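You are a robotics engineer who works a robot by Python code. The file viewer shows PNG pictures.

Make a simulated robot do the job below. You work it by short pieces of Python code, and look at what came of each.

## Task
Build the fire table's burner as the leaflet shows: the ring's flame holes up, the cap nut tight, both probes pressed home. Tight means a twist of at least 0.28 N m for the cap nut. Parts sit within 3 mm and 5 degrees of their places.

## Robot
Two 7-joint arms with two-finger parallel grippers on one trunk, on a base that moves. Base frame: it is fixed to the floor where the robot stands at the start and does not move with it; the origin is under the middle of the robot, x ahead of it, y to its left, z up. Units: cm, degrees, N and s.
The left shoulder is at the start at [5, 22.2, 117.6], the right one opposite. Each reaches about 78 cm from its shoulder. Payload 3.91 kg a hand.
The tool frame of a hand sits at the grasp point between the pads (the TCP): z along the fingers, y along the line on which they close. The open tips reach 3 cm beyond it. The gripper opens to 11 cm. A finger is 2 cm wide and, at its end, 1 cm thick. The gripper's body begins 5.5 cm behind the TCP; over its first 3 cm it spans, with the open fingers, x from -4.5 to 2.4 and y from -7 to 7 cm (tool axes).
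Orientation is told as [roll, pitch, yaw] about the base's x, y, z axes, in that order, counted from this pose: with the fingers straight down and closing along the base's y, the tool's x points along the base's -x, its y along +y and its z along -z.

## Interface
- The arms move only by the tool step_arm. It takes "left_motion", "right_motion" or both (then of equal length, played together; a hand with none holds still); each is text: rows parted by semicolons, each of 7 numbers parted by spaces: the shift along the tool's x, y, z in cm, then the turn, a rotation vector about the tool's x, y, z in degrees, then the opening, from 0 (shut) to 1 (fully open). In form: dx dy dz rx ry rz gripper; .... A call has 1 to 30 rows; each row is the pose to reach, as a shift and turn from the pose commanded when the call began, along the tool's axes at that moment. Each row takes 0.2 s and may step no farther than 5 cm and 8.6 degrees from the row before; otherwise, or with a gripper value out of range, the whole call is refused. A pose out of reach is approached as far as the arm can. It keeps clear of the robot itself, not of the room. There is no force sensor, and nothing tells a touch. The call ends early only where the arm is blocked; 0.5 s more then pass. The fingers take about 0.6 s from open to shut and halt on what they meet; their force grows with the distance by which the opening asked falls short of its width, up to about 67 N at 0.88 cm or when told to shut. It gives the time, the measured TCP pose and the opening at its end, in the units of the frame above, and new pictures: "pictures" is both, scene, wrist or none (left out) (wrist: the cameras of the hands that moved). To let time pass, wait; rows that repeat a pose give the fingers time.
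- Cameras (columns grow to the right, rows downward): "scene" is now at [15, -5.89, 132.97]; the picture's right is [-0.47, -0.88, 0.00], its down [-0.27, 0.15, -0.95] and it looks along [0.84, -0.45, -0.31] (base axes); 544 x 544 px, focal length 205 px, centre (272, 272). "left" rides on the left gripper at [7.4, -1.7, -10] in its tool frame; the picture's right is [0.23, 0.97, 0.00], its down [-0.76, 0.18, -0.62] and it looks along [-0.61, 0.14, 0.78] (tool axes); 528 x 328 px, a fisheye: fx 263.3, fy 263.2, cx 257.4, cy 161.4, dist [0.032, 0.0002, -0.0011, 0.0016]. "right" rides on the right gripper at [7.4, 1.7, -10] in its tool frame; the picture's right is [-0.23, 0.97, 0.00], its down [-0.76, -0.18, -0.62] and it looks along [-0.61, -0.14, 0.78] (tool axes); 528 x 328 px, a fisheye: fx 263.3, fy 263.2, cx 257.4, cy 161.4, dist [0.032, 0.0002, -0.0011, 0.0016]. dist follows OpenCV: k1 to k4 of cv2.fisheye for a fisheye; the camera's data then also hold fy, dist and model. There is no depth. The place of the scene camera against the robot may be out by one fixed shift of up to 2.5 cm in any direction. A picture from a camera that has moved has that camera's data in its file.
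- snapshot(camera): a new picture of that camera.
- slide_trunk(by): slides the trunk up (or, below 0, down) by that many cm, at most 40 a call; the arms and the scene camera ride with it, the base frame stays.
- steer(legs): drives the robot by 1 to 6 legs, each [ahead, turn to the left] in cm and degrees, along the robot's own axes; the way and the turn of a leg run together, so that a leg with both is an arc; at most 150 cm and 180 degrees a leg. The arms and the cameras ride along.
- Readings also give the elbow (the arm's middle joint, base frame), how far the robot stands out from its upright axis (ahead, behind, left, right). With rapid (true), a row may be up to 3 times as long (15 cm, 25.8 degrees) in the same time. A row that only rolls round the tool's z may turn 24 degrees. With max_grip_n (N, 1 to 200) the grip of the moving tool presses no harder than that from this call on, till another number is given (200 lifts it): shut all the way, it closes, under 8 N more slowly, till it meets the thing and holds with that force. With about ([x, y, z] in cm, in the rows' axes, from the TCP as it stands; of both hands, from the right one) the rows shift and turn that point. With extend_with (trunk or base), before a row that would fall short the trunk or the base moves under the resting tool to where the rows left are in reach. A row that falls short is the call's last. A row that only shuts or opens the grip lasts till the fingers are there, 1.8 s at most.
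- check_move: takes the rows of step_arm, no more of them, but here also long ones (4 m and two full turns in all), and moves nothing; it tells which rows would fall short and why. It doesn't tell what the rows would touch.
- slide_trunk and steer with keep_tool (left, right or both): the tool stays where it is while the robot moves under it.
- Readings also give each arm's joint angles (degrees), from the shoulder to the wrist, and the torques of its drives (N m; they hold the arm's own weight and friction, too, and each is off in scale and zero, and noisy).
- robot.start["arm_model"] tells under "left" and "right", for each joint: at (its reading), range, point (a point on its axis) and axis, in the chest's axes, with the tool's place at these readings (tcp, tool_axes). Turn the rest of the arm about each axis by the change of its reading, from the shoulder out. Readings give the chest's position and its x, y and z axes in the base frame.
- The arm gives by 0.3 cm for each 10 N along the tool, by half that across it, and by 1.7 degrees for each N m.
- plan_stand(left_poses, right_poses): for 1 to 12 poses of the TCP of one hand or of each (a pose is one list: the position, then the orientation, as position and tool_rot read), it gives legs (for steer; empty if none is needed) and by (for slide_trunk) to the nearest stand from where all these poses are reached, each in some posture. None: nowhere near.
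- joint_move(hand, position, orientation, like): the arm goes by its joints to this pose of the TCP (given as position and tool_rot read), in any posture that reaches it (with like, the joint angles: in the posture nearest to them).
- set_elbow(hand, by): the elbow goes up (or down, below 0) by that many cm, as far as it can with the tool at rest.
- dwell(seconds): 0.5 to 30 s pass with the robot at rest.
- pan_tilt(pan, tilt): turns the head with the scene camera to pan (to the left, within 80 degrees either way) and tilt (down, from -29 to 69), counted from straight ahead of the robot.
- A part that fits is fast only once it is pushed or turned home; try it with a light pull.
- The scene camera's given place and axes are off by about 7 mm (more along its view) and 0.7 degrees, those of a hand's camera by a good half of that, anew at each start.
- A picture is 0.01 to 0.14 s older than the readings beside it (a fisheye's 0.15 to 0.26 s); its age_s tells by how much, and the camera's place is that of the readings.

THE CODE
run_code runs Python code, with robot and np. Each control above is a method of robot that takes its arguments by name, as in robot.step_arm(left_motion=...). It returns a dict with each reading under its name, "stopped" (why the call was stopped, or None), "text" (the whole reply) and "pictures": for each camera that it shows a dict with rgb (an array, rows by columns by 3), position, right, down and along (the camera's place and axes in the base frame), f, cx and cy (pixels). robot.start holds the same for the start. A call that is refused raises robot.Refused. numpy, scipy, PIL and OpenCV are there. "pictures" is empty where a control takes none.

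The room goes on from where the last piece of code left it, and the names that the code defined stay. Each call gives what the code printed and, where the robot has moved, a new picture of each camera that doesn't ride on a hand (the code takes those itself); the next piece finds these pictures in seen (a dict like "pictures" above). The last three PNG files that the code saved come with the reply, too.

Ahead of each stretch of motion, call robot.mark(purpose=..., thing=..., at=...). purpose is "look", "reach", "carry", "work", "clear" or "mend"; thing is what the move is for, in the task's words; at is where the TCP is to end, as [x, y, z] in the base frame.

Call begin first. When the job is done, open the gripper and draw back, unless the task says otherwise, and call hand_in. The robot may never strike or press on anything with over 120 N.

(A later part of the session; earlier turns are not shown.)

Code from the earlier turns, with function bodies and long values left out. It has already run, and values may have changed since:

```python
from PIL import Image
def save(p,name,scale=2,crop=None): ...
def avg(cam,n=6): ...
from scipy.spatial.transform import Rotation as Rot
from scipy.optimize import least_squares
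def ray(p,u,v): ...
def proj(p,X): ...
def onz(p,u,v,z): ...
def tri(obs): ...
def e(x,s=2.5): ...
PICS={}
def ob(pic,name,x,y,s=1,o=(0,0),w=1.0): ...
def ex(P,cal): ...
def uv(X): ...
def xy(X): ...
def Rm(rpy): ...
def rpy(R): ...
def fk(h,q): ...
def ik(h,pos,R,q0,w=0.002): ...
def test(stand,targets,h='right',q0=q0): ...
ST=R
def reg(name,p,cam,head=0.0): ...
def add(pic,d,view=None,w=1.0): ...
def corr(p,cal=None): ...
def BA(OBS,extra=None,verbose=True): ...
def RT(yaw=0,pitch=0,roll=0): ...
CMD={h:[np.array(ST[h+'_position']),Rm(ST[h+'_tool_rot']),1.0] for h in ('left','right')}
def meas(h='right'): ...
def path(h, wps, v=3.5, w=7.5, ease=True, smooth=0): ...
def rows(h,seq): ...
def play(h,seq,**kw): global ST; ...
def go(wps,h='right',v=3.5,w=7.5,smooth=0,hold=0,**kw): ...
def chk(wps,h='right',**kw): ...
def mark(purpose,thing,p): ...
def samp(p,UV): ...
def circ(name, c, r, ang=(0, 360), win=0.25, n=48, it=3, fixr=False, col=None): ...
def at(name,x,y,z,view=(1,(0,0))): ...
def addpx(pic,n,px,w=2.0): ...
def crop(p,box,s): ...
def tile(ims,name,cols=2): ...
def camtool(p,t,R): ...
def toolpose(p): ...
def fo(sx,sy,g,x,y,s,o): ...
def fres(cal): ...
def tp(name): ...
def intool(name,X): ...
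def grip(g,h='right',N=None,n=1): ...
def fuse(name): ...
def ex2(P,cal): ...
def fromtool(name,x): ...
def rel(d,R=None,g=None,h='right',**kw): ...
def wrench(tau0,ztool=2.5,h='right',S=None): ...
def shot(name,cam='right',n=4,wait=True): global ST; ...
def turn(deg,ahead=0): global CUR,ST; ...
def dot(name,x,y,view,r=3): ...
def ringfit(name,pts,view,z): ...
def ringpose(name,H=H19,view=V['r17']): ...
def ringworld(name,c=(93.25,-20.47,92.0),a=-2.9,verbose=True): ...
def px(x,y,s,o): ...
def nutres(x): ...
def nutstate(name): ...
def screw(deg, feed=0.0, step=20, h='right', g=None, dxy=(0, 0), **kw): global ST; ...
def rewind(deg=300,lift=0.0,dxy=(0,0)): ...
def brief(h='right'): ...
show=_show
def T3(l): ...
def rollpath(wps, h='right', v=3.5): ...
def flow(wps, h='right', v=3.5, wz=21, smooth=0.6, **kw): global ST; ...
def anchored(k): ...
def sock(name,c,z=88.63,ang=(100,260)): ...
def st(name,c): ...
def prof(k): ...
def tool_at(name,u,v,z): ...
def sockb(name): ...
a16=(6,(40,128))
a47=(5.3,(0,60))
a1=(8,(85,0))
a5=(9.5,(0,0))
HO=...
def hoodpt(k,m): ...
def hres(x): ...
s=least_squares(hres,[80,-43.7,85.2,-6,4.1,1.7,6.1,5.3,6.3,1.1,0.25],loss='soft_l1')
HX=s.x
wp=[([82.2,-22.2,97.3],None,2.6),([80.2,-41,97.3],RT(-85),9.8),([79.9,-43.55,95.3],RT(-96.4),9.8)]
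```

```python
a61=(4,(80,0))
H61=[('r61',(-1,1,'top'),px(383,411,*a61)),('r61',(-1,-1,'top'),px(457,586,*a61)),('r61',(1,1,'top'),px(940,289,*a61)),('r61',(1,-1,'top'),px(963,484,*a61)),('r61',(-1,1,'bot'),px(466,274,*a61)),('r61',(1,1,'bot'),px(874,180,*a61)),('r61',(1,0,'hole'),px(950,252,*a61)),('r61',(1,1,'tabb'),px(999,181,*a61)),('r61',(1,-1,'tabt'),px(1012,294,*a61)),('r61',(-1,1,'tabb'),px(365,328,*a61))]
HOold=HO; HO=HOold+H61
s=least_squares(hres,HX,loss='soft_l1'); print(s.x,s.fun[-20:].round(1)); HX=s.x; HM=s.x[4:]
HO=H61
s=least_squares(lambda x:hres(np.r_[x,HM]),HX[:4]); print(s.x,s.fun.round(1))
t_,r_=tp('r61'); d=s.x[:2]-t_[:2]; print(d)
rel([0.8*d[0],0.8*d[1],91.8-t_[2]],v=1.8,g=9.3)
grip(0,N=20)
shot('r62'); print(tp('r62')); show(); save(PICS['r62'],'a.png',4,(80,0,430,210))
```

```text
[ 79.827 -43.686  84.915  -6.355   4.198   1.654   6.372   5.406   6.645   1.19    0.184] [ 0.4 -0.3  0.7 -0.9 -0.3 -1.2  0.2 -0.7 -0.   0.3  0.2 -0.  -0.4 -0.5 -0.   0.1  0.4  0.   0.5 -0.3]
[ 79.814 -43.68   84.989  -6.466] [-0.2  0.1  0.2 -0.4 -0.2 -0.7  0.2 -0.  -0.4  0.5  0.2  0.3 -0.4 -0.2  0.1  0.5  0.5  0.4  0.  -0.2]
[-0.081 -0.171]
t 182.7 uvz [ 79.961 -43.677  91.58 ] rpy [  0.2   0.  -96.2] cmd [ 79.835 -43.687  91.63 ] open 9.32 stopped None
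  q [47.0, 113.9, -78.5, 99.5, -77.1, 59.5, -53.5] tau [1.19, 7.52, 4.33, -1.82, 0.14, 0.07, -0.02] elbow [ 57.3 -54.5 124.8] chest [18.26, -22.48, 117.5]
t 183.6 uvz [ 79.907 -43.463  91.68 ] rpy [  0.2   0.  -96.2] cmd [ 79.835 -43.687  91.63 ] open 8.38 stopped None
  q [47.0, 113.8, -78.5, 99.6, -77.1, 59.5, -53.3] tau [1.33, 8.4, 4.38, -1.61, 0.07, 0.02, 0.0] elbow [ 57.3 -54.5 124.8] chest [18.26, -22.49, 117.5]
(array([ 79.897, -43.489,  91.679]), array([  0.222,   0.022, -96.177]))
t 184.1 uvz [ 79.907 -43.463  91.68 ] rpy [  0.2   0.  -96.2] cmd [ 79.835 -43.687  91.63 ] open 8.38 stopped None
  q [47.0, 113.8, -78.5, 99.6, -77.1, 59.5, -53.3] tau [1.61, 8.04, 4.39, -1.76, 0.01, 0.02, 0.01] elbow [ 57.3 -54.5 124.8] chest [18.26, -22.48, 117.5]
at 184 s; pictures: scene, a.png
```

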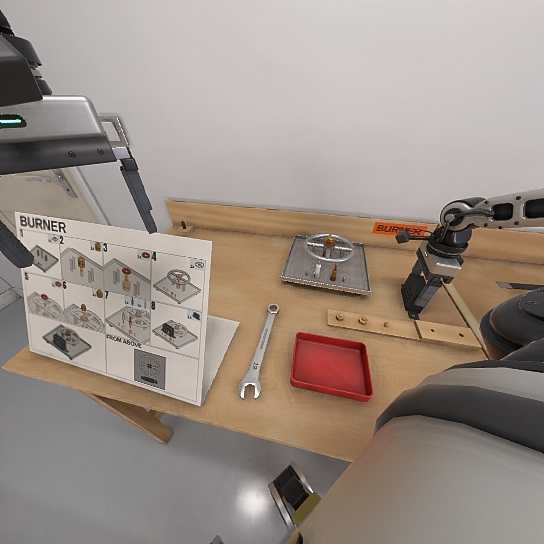

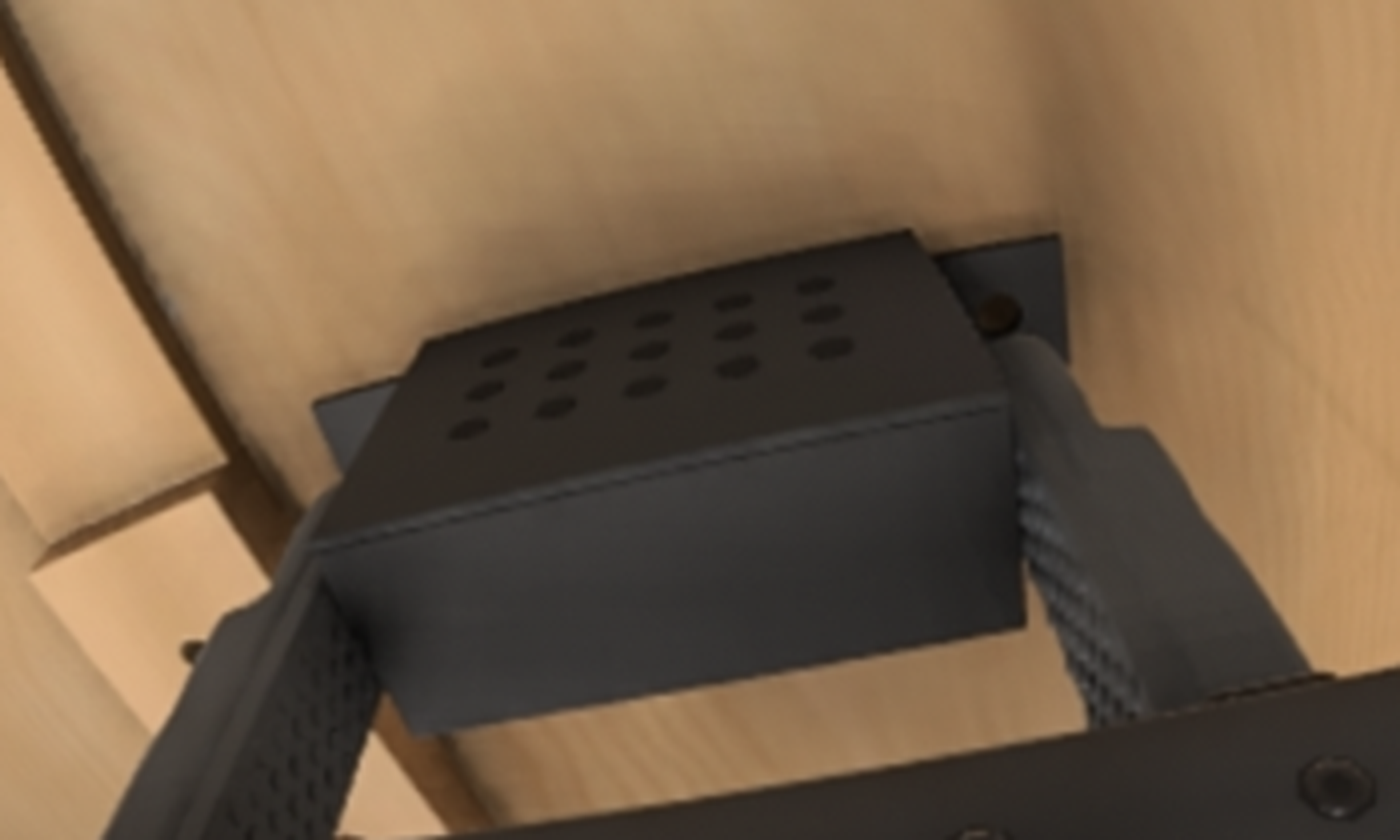

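```python
mark('carry','hood',[82.25,-19.9,94.1])
wp=[([79.85,-43.65,95.5],None,None),([80.6,-36,101],RT(-66),None),([82.3,-19.9,100.8],RT(-3.2),None)]
chk(wp,w=8.2); go(wp,smooth=0.5,w=8.2,v=3)
shot('r63'); print(tp('r63')); TAU0=np.array(ST['right_joint torques']); save(PICS['r63'],'a.png',5.5,(130,10,380,200))
```

```text
every row is in reach
t 187.7 uvz [ 82.279 -19.961 100.84 ] rpy [ 0.  -0.3 -3.1] cmd [ 82.3 -19.9 100.8] open 8.38 stopped None
  q [54.8, 76.7, -44.6, 97.7, -96.6, 101.8, -113.4] tau [8.69, 5.98, 5.58, 0.68, 0.11, -0.04, 0.05] elbow [ 67.8 -44.2 114.1] chest [18.34, -22.43, 117.64]
(array([ 82.3  , -19.968, 100.822]), array([-0.065, -0.334, -3.13 ]))
at 188 s; pictures: scene, a.png
```

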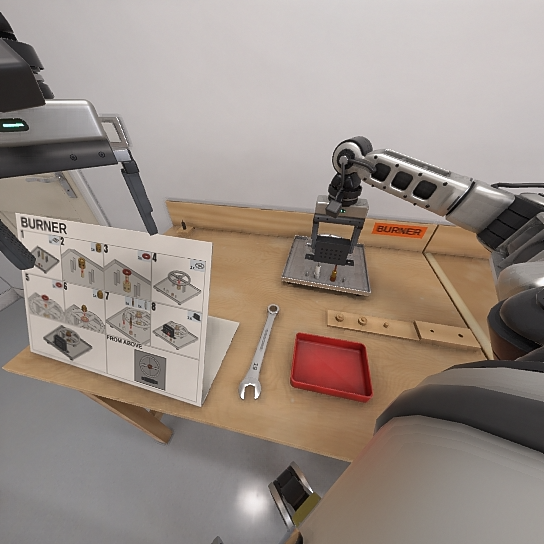

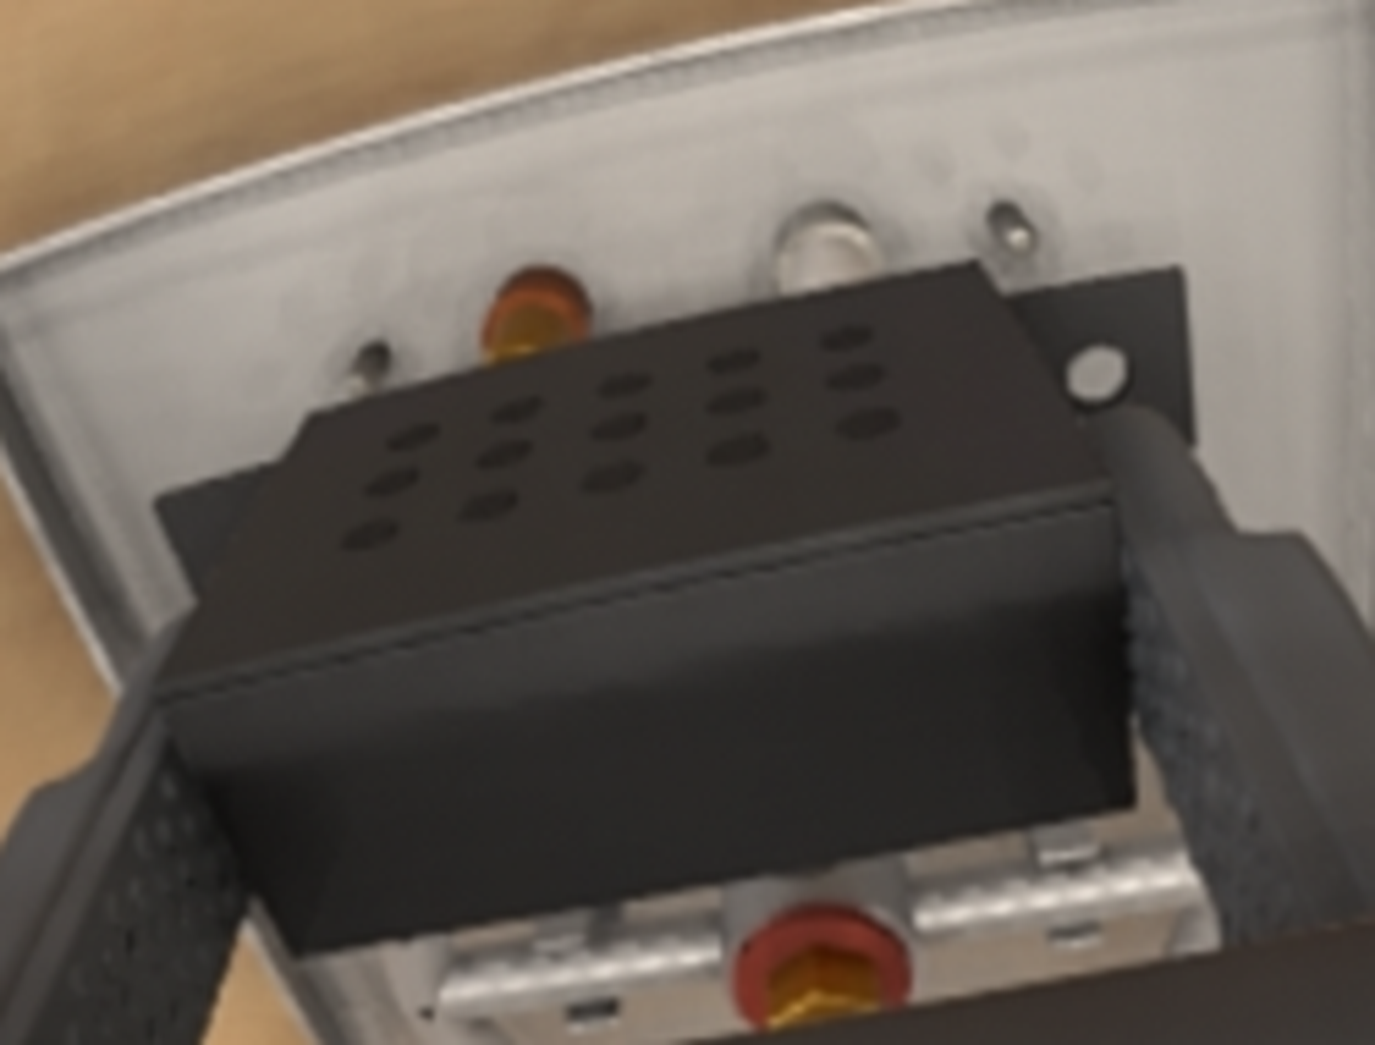

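```python
a63=(5.5,(130,10))
H63=[((-1,1,'top'),px(155,695,*a63)),((-1,-1,'top'),px(297,960,*a63)),((1,1,'top'),px(1115,482,*a63)),((1,-1,'top'),px(1137,805,*a63)),((-1,1,'bot'),px(310,411,*a63)),((1,1,'bot'),px(977,260,*a63)),((1,1,'tabb'),px(1183,265,*a63)),((-1,1,'tabb'),px(154,499,*a63))]
def hoodpose(name,obs):
    c=corr(PICS[name])
    def f(x):
        R=Rot.from_euler('xyz',x[3:],degrees=True).as_matrix()
        return np.r_[np.concatenate([proj(c,xy(R@hoodpt(k,HM)+x[:3]))-o for k,o in obs]),x[3:5]*1.0]
    s=least_squares(f,[82.3,-19.9,tp(name)[0][2]-6.65,0,0,87]); R=Rot.from_euler('xyz',s.x[3:],degrees=True).as_matrix()
    print('hood',s.x,s.fun.round(1)); return s.x,[R@[sx*5.4,0,0]+s.x[:3] for sx in (1,-1)]
x,hl=hoodpose('r63',H63); print(hl)
HT=[intool('r63',h) for h in hl]; print(HT)
o=circ('r63',hl[0]+[0,0,0.18],0.4,win=0.15,ang=(110,250)); print('hole near (top)',o)
o=circ('r63',hl[0],0.4,win=0.15,ang=(-70,70)); print('hole far (bottom)',o)
for nm,c in [('L',(82.5,-14.55)),('R',(81.95,-25.3))]:
    print(nm,circ('r63',[*c,87.38],0.3,win=0.15,ang=(110,250),fixr=True))
print('brown',circ('r63',[82.17,-22.25,87.38],0.865,win=0.2,ang=(110,250),fixr=True),'white',circ('r63',[82.42,-17.45,87.38],0.865,win=0.2,ang=(110,230),fixr=True))
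for nm,c in [('L',(82.5,-14.55)),('R',(81.95,-25.3))]:
    print('r47',nm,circ('r47',[*c,87.38],0.3,win=0.15,ang=(110,250),fixr=True))
print('r47 pin tops',at('r47',1080,338,88.75,(10,(185,50))),at('r47',378,273,88.75,(2.5,(0,0))))
print('r48 L',circ('r48',[82.55,-14.5,87.38],0.3,win=0.15,ang=(100,250)),'r56 R',circ('r56',[81.95,-25.2,87.38],0.3,win=0.15,ang=(100,250)))
```

```text
hood [ 82.462 -19.989  94.087  -0.132   0.33   86.896] [-0.3 -0.3 -0.1 -0.2 -0.   0.6  0.3 -0.2 -0.1  0.9  0.4 -0.1 -0.4 -0.4  0.2 -0.4 -0.1  0.3]
[array([ 82.754, -14.597,  94.056]), array([ 82.169, -25.381,  94.118])]
[array([-0.121,  5.395,  6.761]), array([-0.126, -5.405,  6.711])]
hole near (top) (array([ 82.799, -14.581,  94.236]), np.float64(0.397), 0.006, array([329.221,  78.146]))
hole far (bottom) (array([ 82.773, -14.569,  94.056]), np.float64(0.397), 0.005, array([328.714,  76.812]))
L (array([ 82.645, -14.457,  87.38 ]), 0.3, 0.005, array([312.083,  49.339]))
R (array([ 82.013, -25.212,  87.38 ]), 0.3, 0.014, array([197.873,  74.631]))
brown (array([ 82.196, -22.228,  87.38 ]), 0.865, 0.014, array([228.211,  66.841])) white (array([ 82.465, -17.465,  87.38 ]), 0.865, 0.053, array([279.317,  55.359]))
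r47 L (array([ 82.649, -14.387,  87.38 ]), 0.3, 0.011, array([290.485,  75.74 ]))
r47 R (array([ 82.039, -25.136,  87.38 ]), 0.3, 0.015, array([157.477, 100.515]))
r47 pin tops [ 82.718 -14.408  88.75 ] [ 82.061 -25.252  88.75 ]
r48 L (array([ 82.55 , -14.445,  87.38 ]), np.float64(0.269), 0.005, array([295.943,  83.528])) r56 R (array([ 81.951, -25.143,  87.38 ]), np.float64(0.294), 0.007, array([206.895,  96.416]))
at 188 s; pictures: none, as the robot has not moved
```

```python
HT=[np.array([-0.145,5.41,6.75]),np.array([-0.135,-5.39,6.72])]
Rn=Rot.from_euler('z',-0.2,degrees=True).as_matrix()@CMD['right'][1]
c=uv(CMD['right'][0])
go([(c+[-0.13,0.12,-1.0],Rn,None),(c+[-0.13,0.12,-4.8],Rn,None)],v=1.3)
def pins(name):
    out=[]
    for nm,c,h in [('L',(82.62,-14.45),HT[0]),('R',(82.0,-25.2),HT[1])]:
        o=circ(name,[*c,87.38],0.3,win=0.2,ang=(110,250),fixr=True); w=fromtool(name,h); print(nm,o,'hole',w,'d',o[0]-w); out.append(o[0]-w)
    return out
shot('r64'); print(tp('r64'),wrench(TAU0,6.7)); pins('r64'); TAU0=np.array(ST['right_joint torques']); save(PICS['r64'],'a.png',5.5,(130,10,380,200))
```

```text
t 189.7 uvz [ 82.076 -19.665  96.02 ] rpy [-0.4  0.1 -3.1] cmd [ 82.17 -19.78  96.  ] open 8.38 stopped None
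  q [49.2, 76.5, -47.1, 97.3, -98.4, 94.2, -113.4] tau [8.88, 6.0, 5.56, 0.83, 0.0, 0.04, 0.04] elbow [ 67.7 -44.1 113.1] chest [18.34, -22.43, 117.64]
(array([ 82.101, -19.641,  95.993]), array([-0.323,  0.154, -3.067])) (array([ 0.1,  0.1, -0.5]), np.float64(0.0))
L (array([ 82.634, -14.481,  87.38 ]), 0.3, 0.089, array([320.64 ,  70.479])) hole [ 82.514 -14.284  89.212] d [ 0.12  -0.197 -1.832]
R (array([ 81.594, -25.375,  87.38 ]), 0.3, 0.081, array([180.294,  95.982])) hole [ 81.927 -25.067  89.303] d [-0.333 -0.307 -1.923]
at 190 s; pictures: scene, a.png
```

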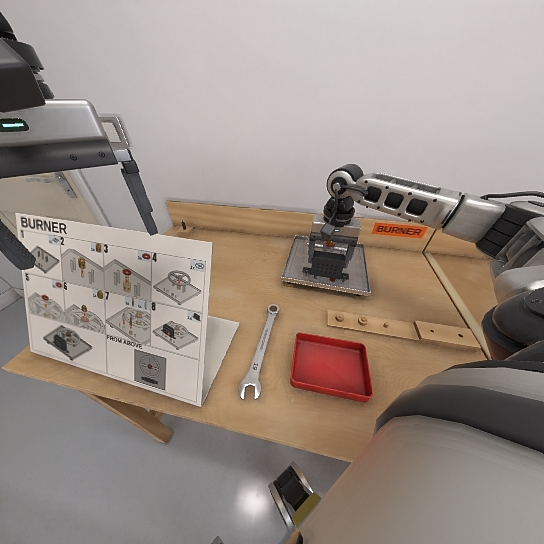

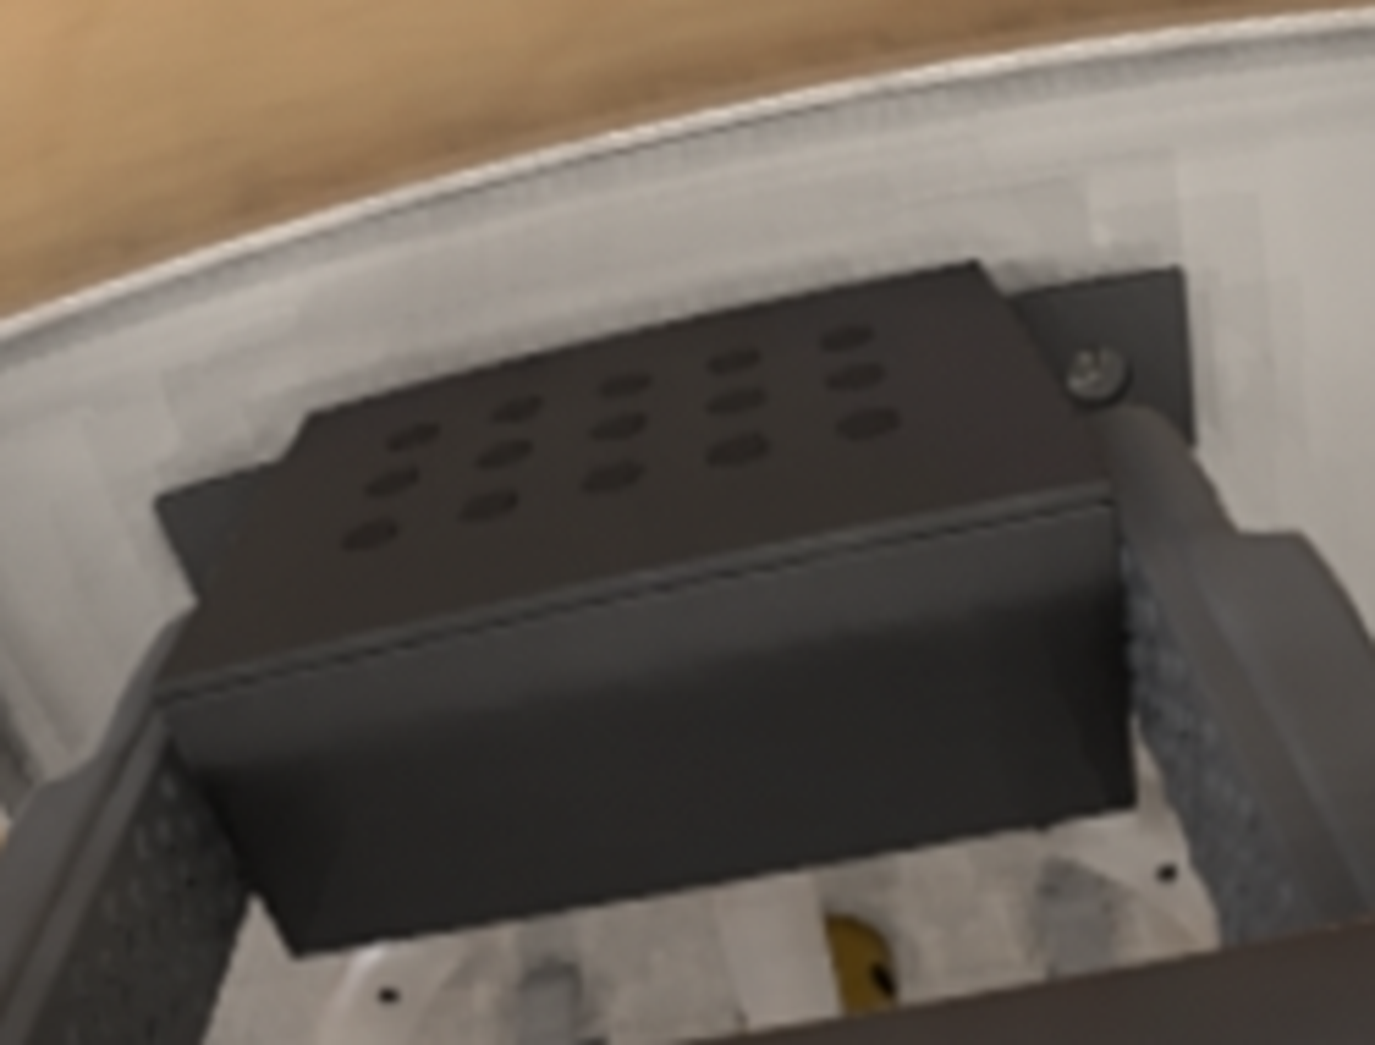

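```python
def warp_top(name,c,z,half=2.0,n=200):
    p=corr(PICS[name]); g=np.linspace(-half,half,n); U,Vv=np.meshgrid(g,g,indexing='ij')
    X=np.stack([c[0]-U,c[1]-Vv,np.full_like(U,z)],-1).reshape(-1,3)
    return samp(p,proj(p,xy(X.T).T)).reshape(n,n,3).clip(0,255).astype(np.uint8)
ims=[]
for c in [(79.2,-7.15),(77.85,-31.9)]:
    for k in ['r63','r64']:
        im=warp_top(k,c,88.4,1.5,450).copy(); im[225,::6]=[255,0,0]; im[::6,225]=[255,0,0]; ims.append(Image.fromarray(im))
for k in ['r47','r64']:
    im=warp_top(k,(82.63,-14.45),88.8,1.5,450).copy(); im=np.clip(im*(2.0 if k=='r64' else 1),0,255).astype(np.uint8); im[225,::6]=[255,0,0]; im[::6,225]=[255,0,0]; ims.append(Image.fromarray(im))
tile(ims,'a.png')
```

```text
at 190 s; pictures: a.png
```

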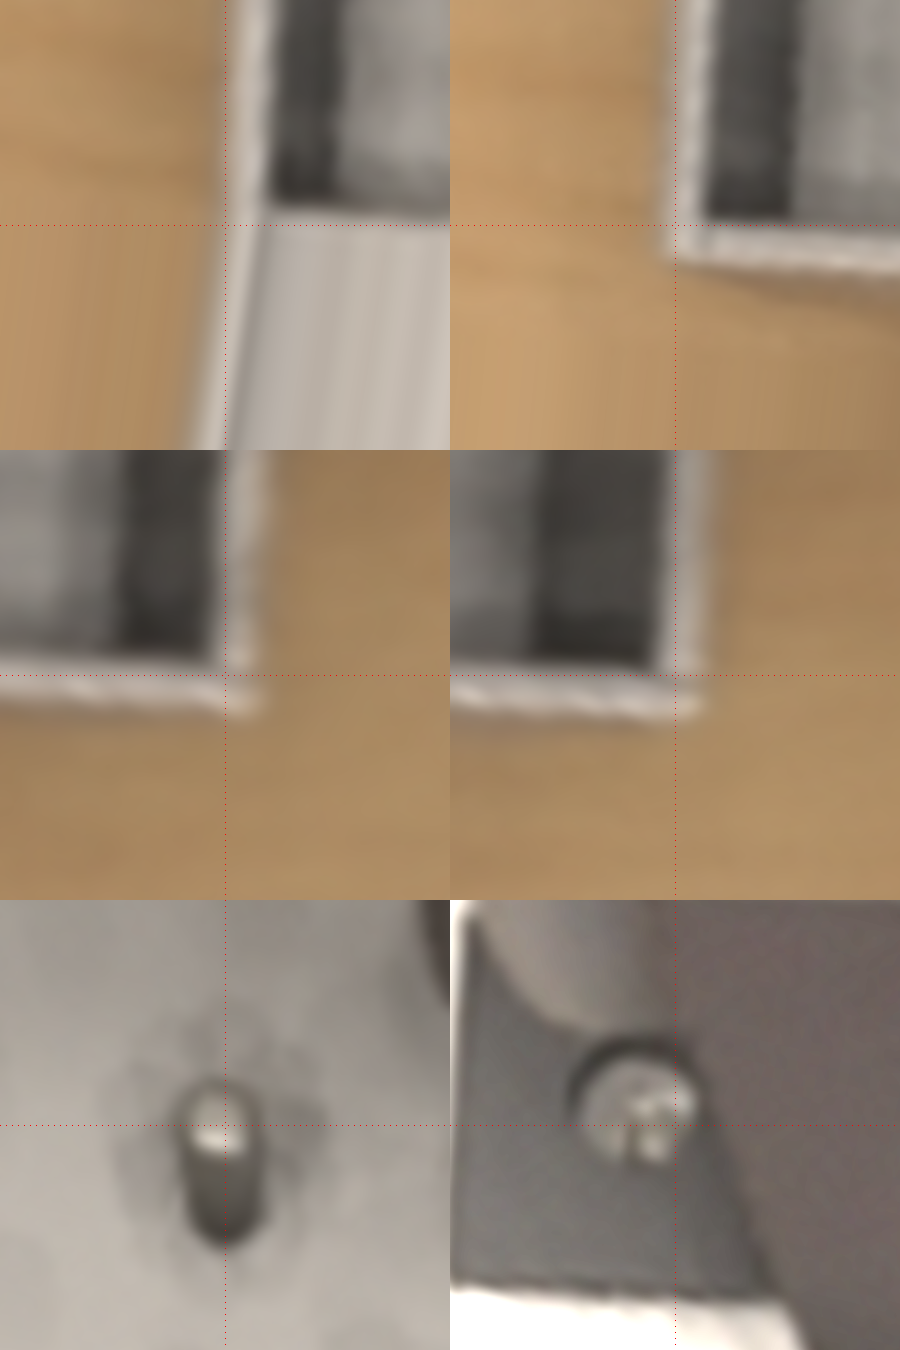

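```python
c=uv(CMD['right'][0])
go([(c+[0.03,-0.1,-0.2],None,None),(c+[0.03,-0.1,-1.05],None,None)],v=0.33)
shot('r65'); F,_=wrench(TAU0,6.7); print(tp('r65'),F,ST['right_joint torques']); save(PICS['r65'],'a.png',5.5,(130,10,380,200))
```

```text
t 191.5 uvz [ 82.284 -19.837  94.99 ] rpy [-0.4  0.1 -3.1] cmd [ 82.2  -19.88  94.95] open 8.38 stopped None
  q [48.0, 76.4, -47.7, 96.9, -98.9, 92.5, -113.7] tau [8.92, 6.22, 5.6, 0.44, -0.02, 0.0, 0.04] elbow [ 67.4 -44.4 113. ] chest [18.34, -22.43, 117.64]
(array([ 82.276, -19.782,  94.963]), array([-0.277,  0.118, -3.042])) [-0.  -0.1 -0.2] [9.48, 6.74, 5.69, 0.55, 0.05, 0.05, 0.01]
at 192 s; pictures: scene, a.png
```

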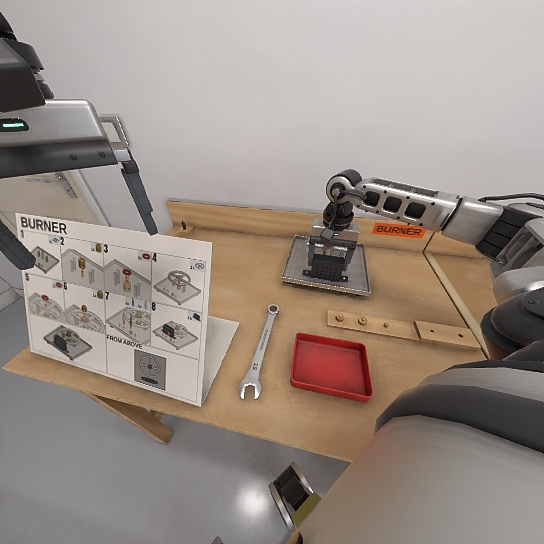

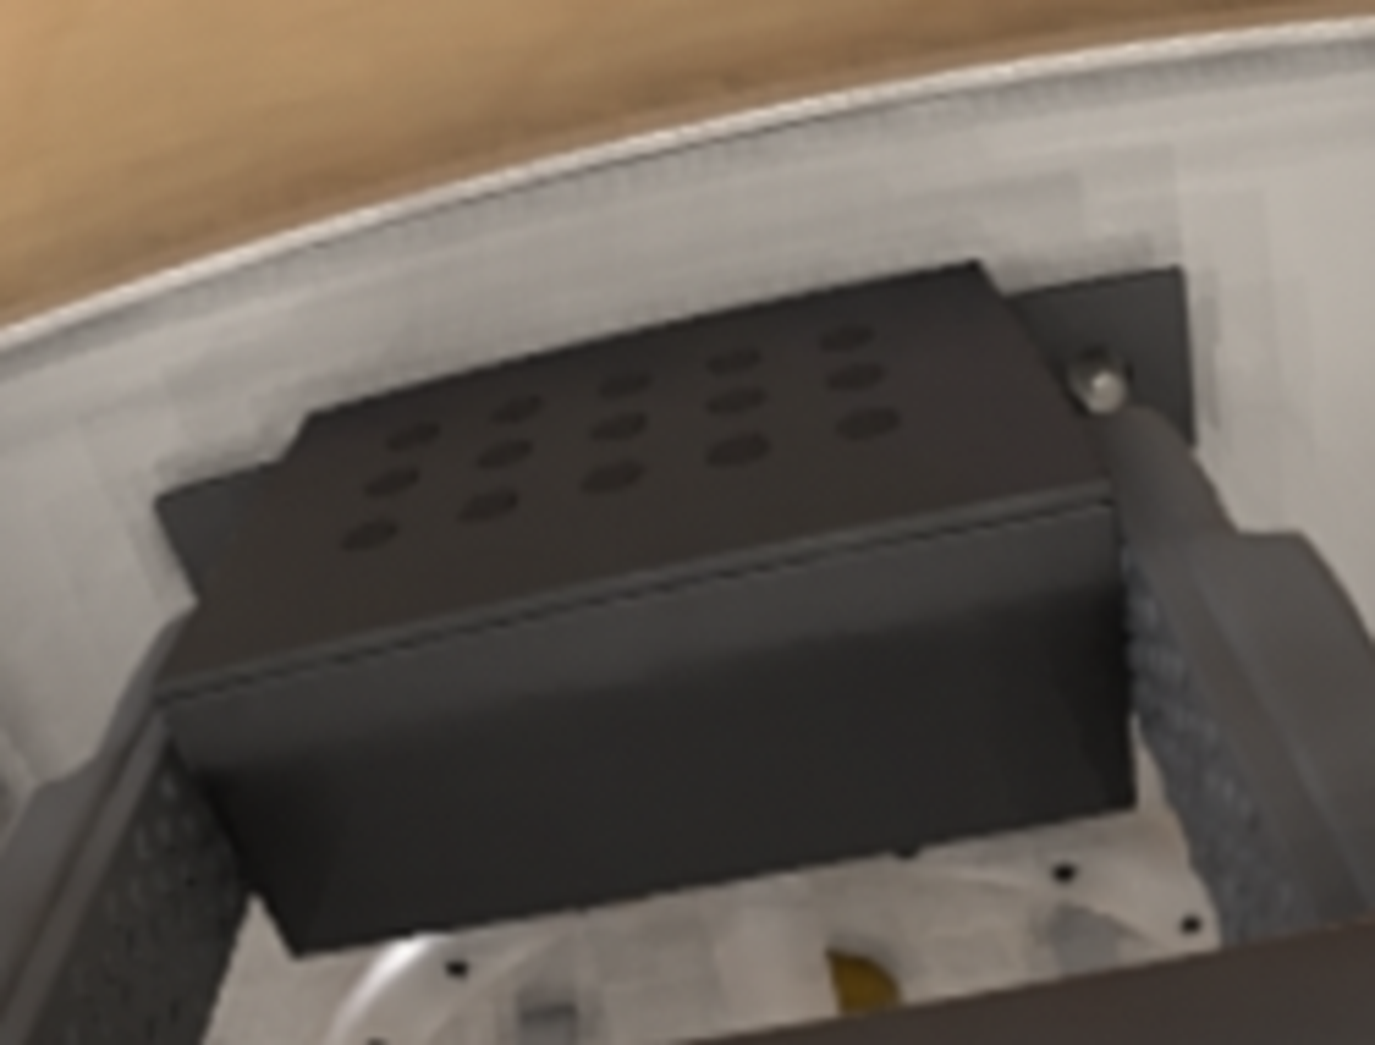

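```python
rel([0,0,-1.15],v=0.4)
shot('r66'); F,_=wrench(TAU0,6.7); print(tp('r66'),F,ST['right_joint torques'],fromtool('r66',HT[0]),fromtool('r66',HT[1])); save(PICS['r66'],'a.png',5.5,(130,10,380,200))
```

```text
t 193.3 uvz [ 82.12  -19.779  93.99 ] rpy [-0.1  0.  -3.1] cmd [ 82.2  -19.88  93.8 ] open 8.38 stopped None
  q [46.9, 76.3, -48.1, 96.7, -99.3, 90.8, -113.8] tau [7.53, 6.45, 4.92, 0.36, 0.14, 0.04, -0.03] elbow [ 67.8 -44.5 112.6] chest [18.29, -22.43, 117.65]
(array([ 82.135, -19.764,  93.984]), array([ 0.082,  0.139, -3.022])) [-0.  -0.3  3.6] [7.43, 6.31, 4.73, 0.64, 0.07, 0.0, 0.02] [ 82.549 -14.358  87.241] [ 81.97  -25.143  87.256]
at 194 s; pictures: scene, a.png
```

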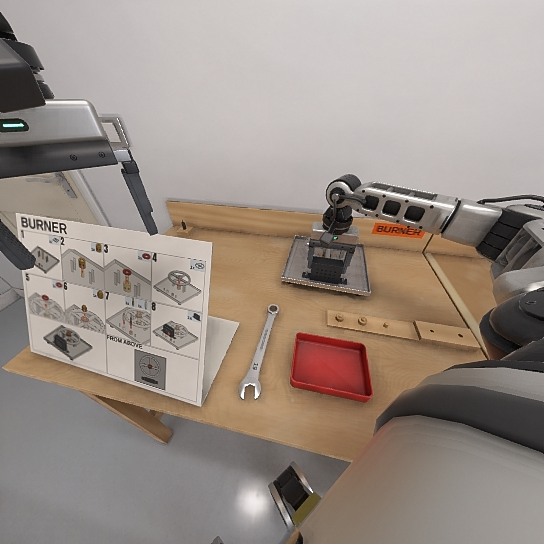

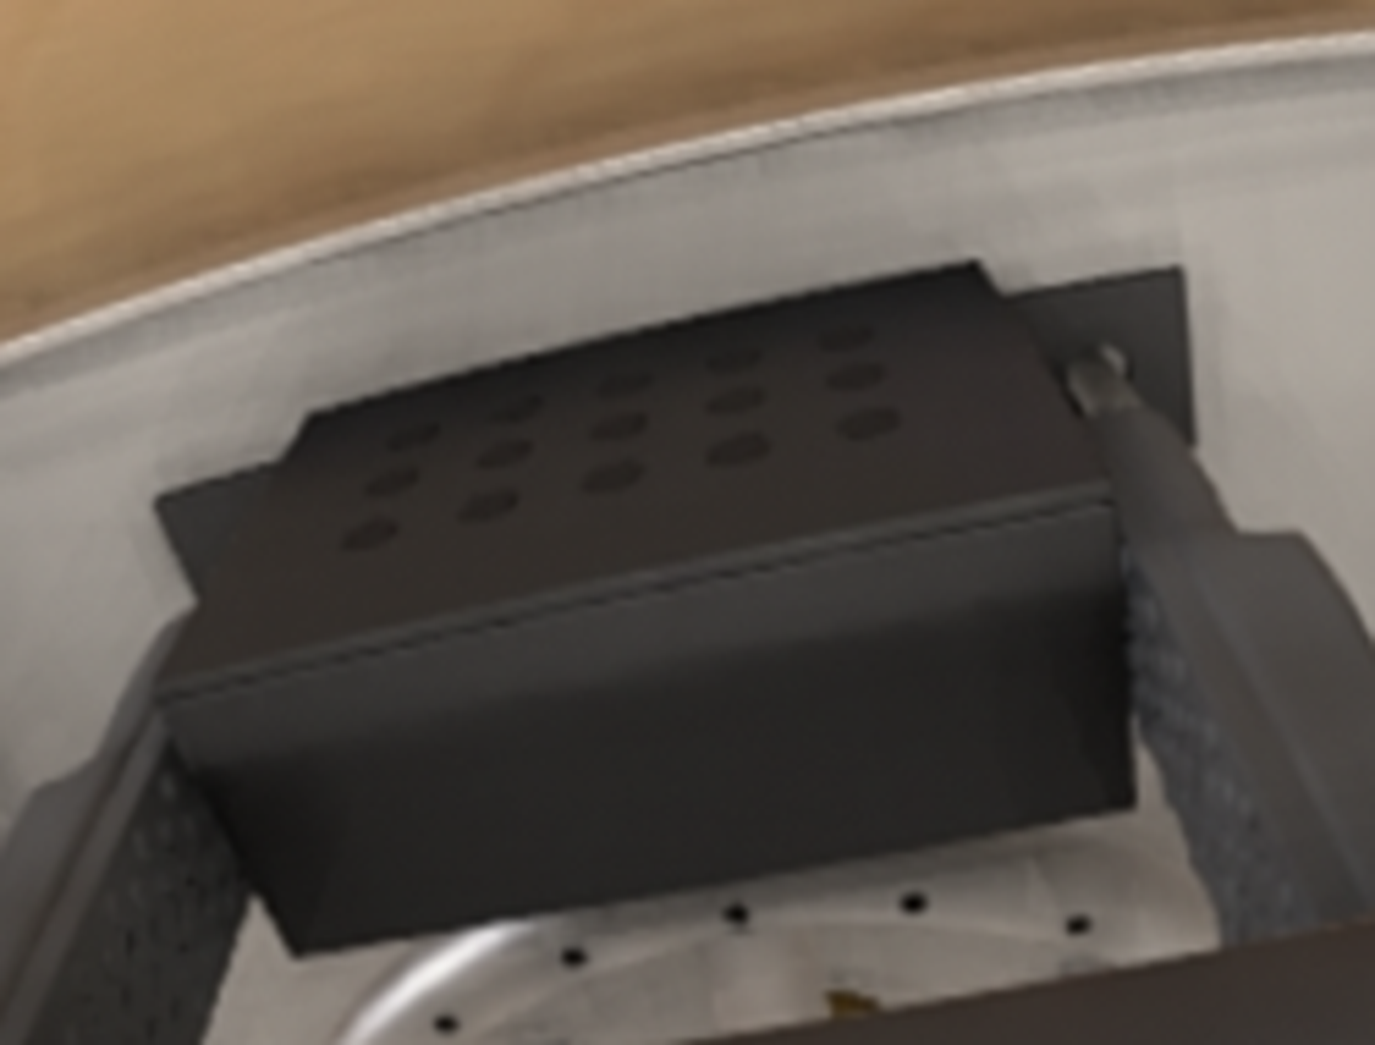

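```python
mark('clear','hood',[81,-22.5,110])
grip(9.6)
wp=[([82.2,-19.9,98.5],None,10.2),([81,-22.5,110],None,11)]
chk(wp); go(wp,smooth=0.6)
shot('r67'); RW=ringworld('r67',a=-4); save(PICS['r67'],'a.png',5.5,(130,0,400,200))
s7=shot('s7','scene',wait=False); save(s7,'b.png',10,(265,215,395,310))
save(PICS['s7'],'c.png',2.5)
```

```text
t 194.3 uvz [ 82.282 -19.776  93.83 ] rpy [ 0.   0.1 -2.9] cmd [ 82.2  -19.88  93.8 ] open 9.59 stopped None
  q [46.7, 76.5, -48.2, 96.8, -99.1, 90.3, -113.8] tau [8.77, 5.92, 4.99, 0.21, -0.04, 0.13, 0.04] elbow [ 67.4 -44.6 112.8] chest [18.32, -22.42, 117.64]
every row is in reach
t 196.2 uvz [ 80.972 -22.285 110.12 ] rpy [ 0.2 -0.2 -3.1] cmd [ 81.  -22.5 110. ] open 10.91 stopped None
  q [71.9, 79.2, -47.0, 98.0, -89.9, 115.2, -112.9] tau [7.37, 2.28, 4.76, -0.33, 0.02, -0.04, 0.01] elbow [ 68.  -44.7 116.7] chest [18.25, -22.35, 117.6]
ring [ 93.277 -20.433  91.985   0.339  -0.126  -3.98 ] 16 rms 0.21
at 197 s; pictures: scene, a.png, b.png, c.png
```

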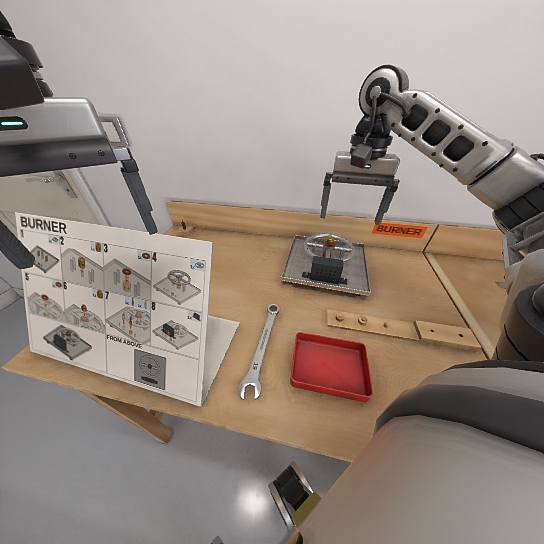

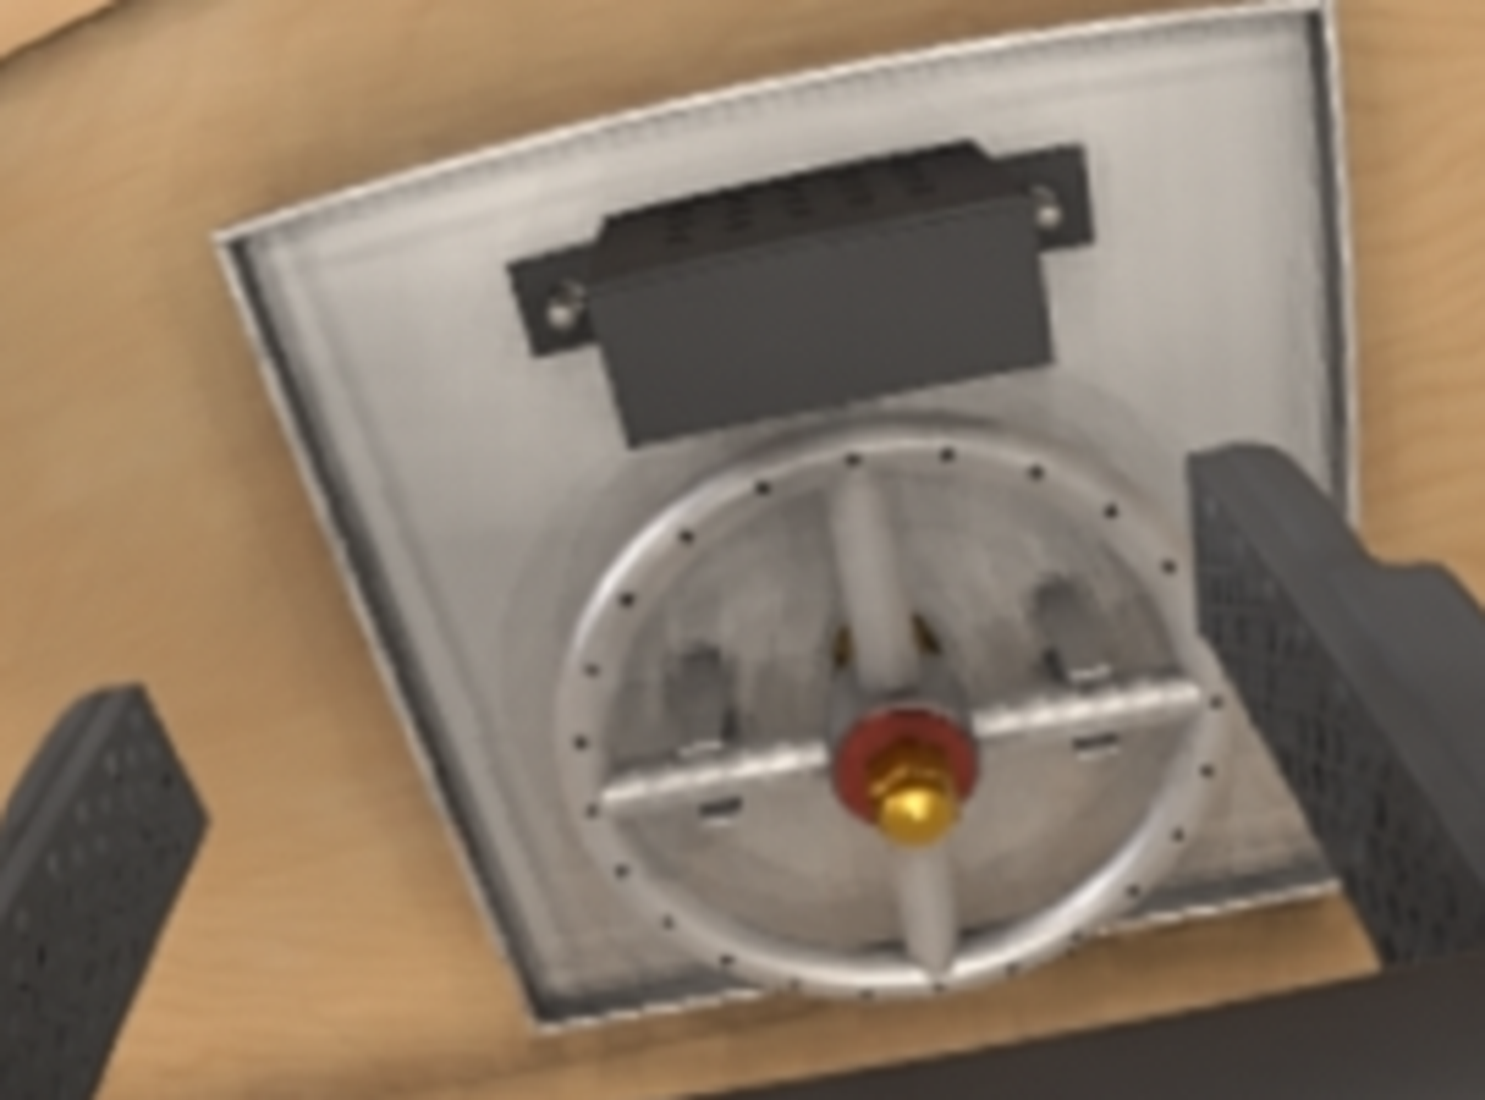

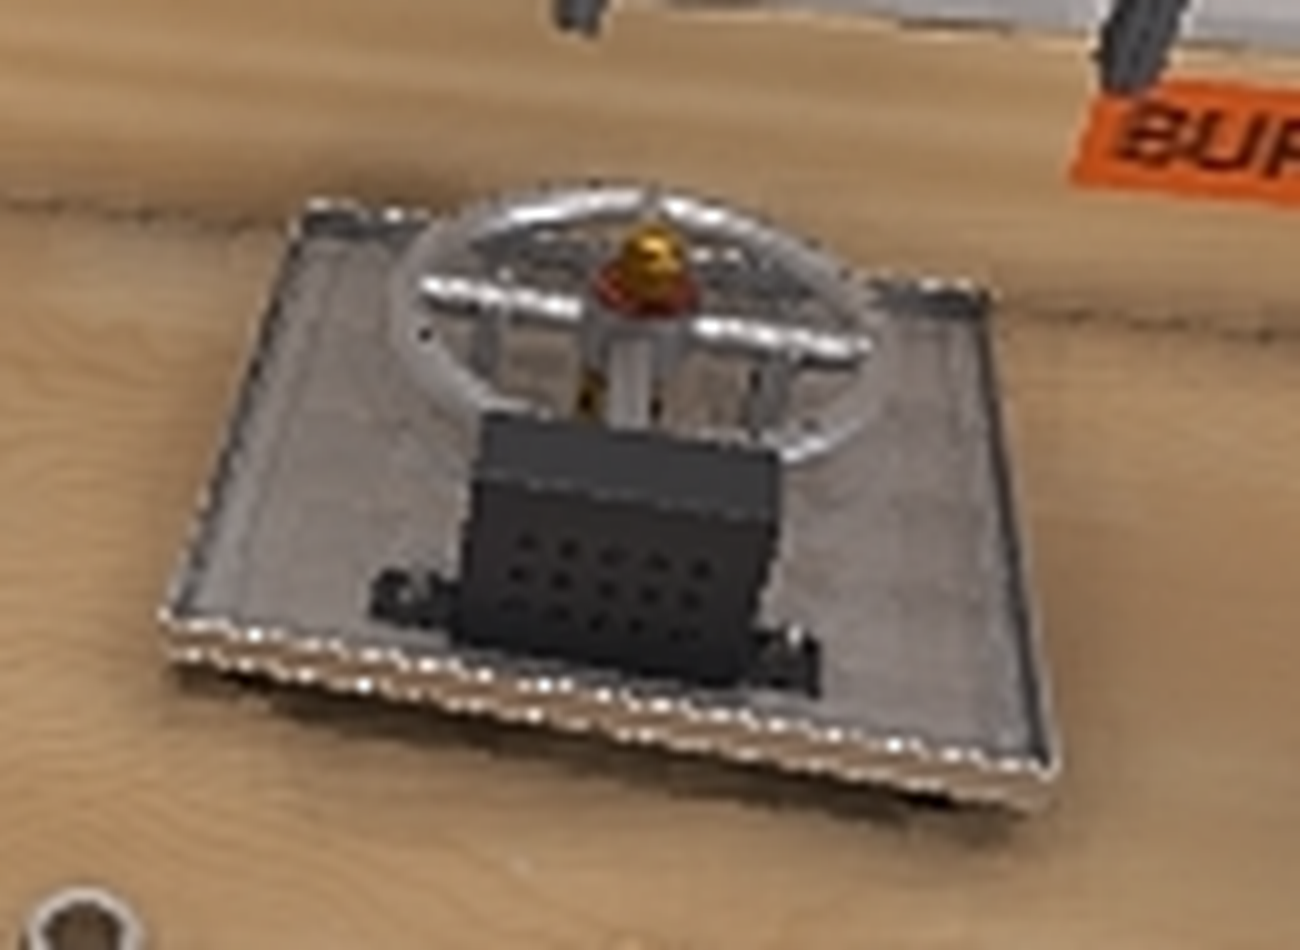

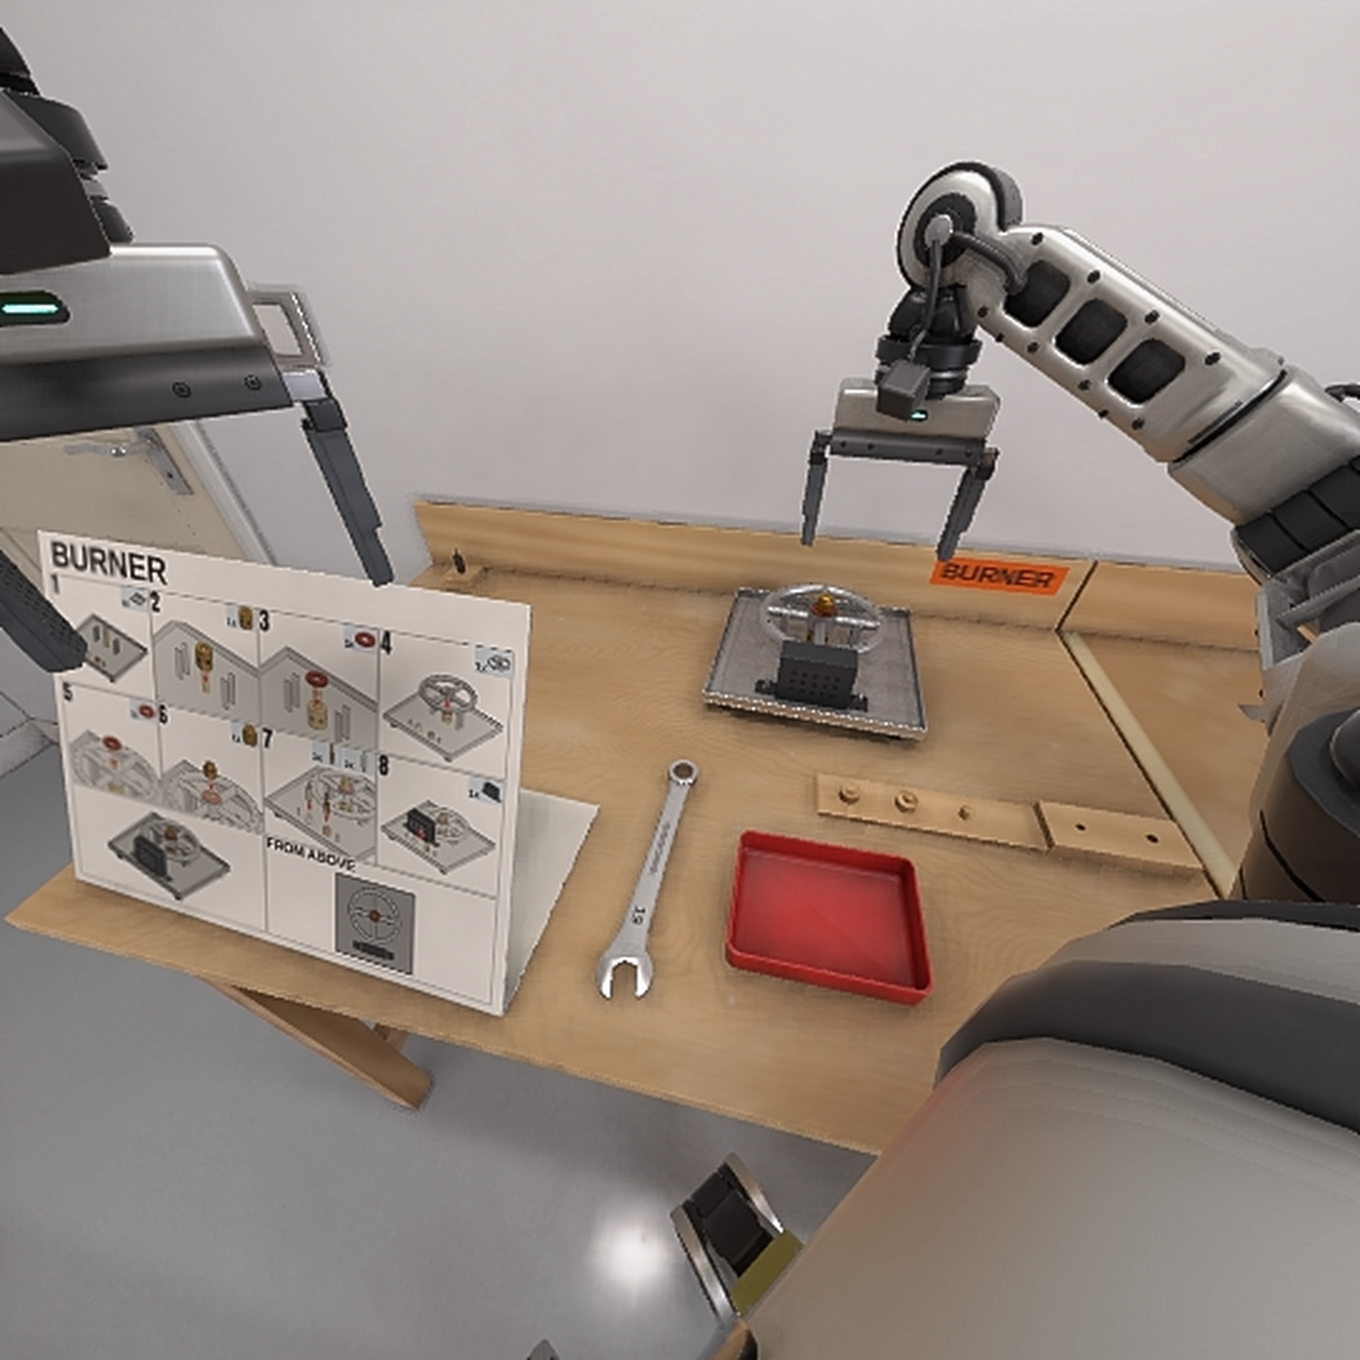

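Request:
hand_in()

```text
Handed in.
```

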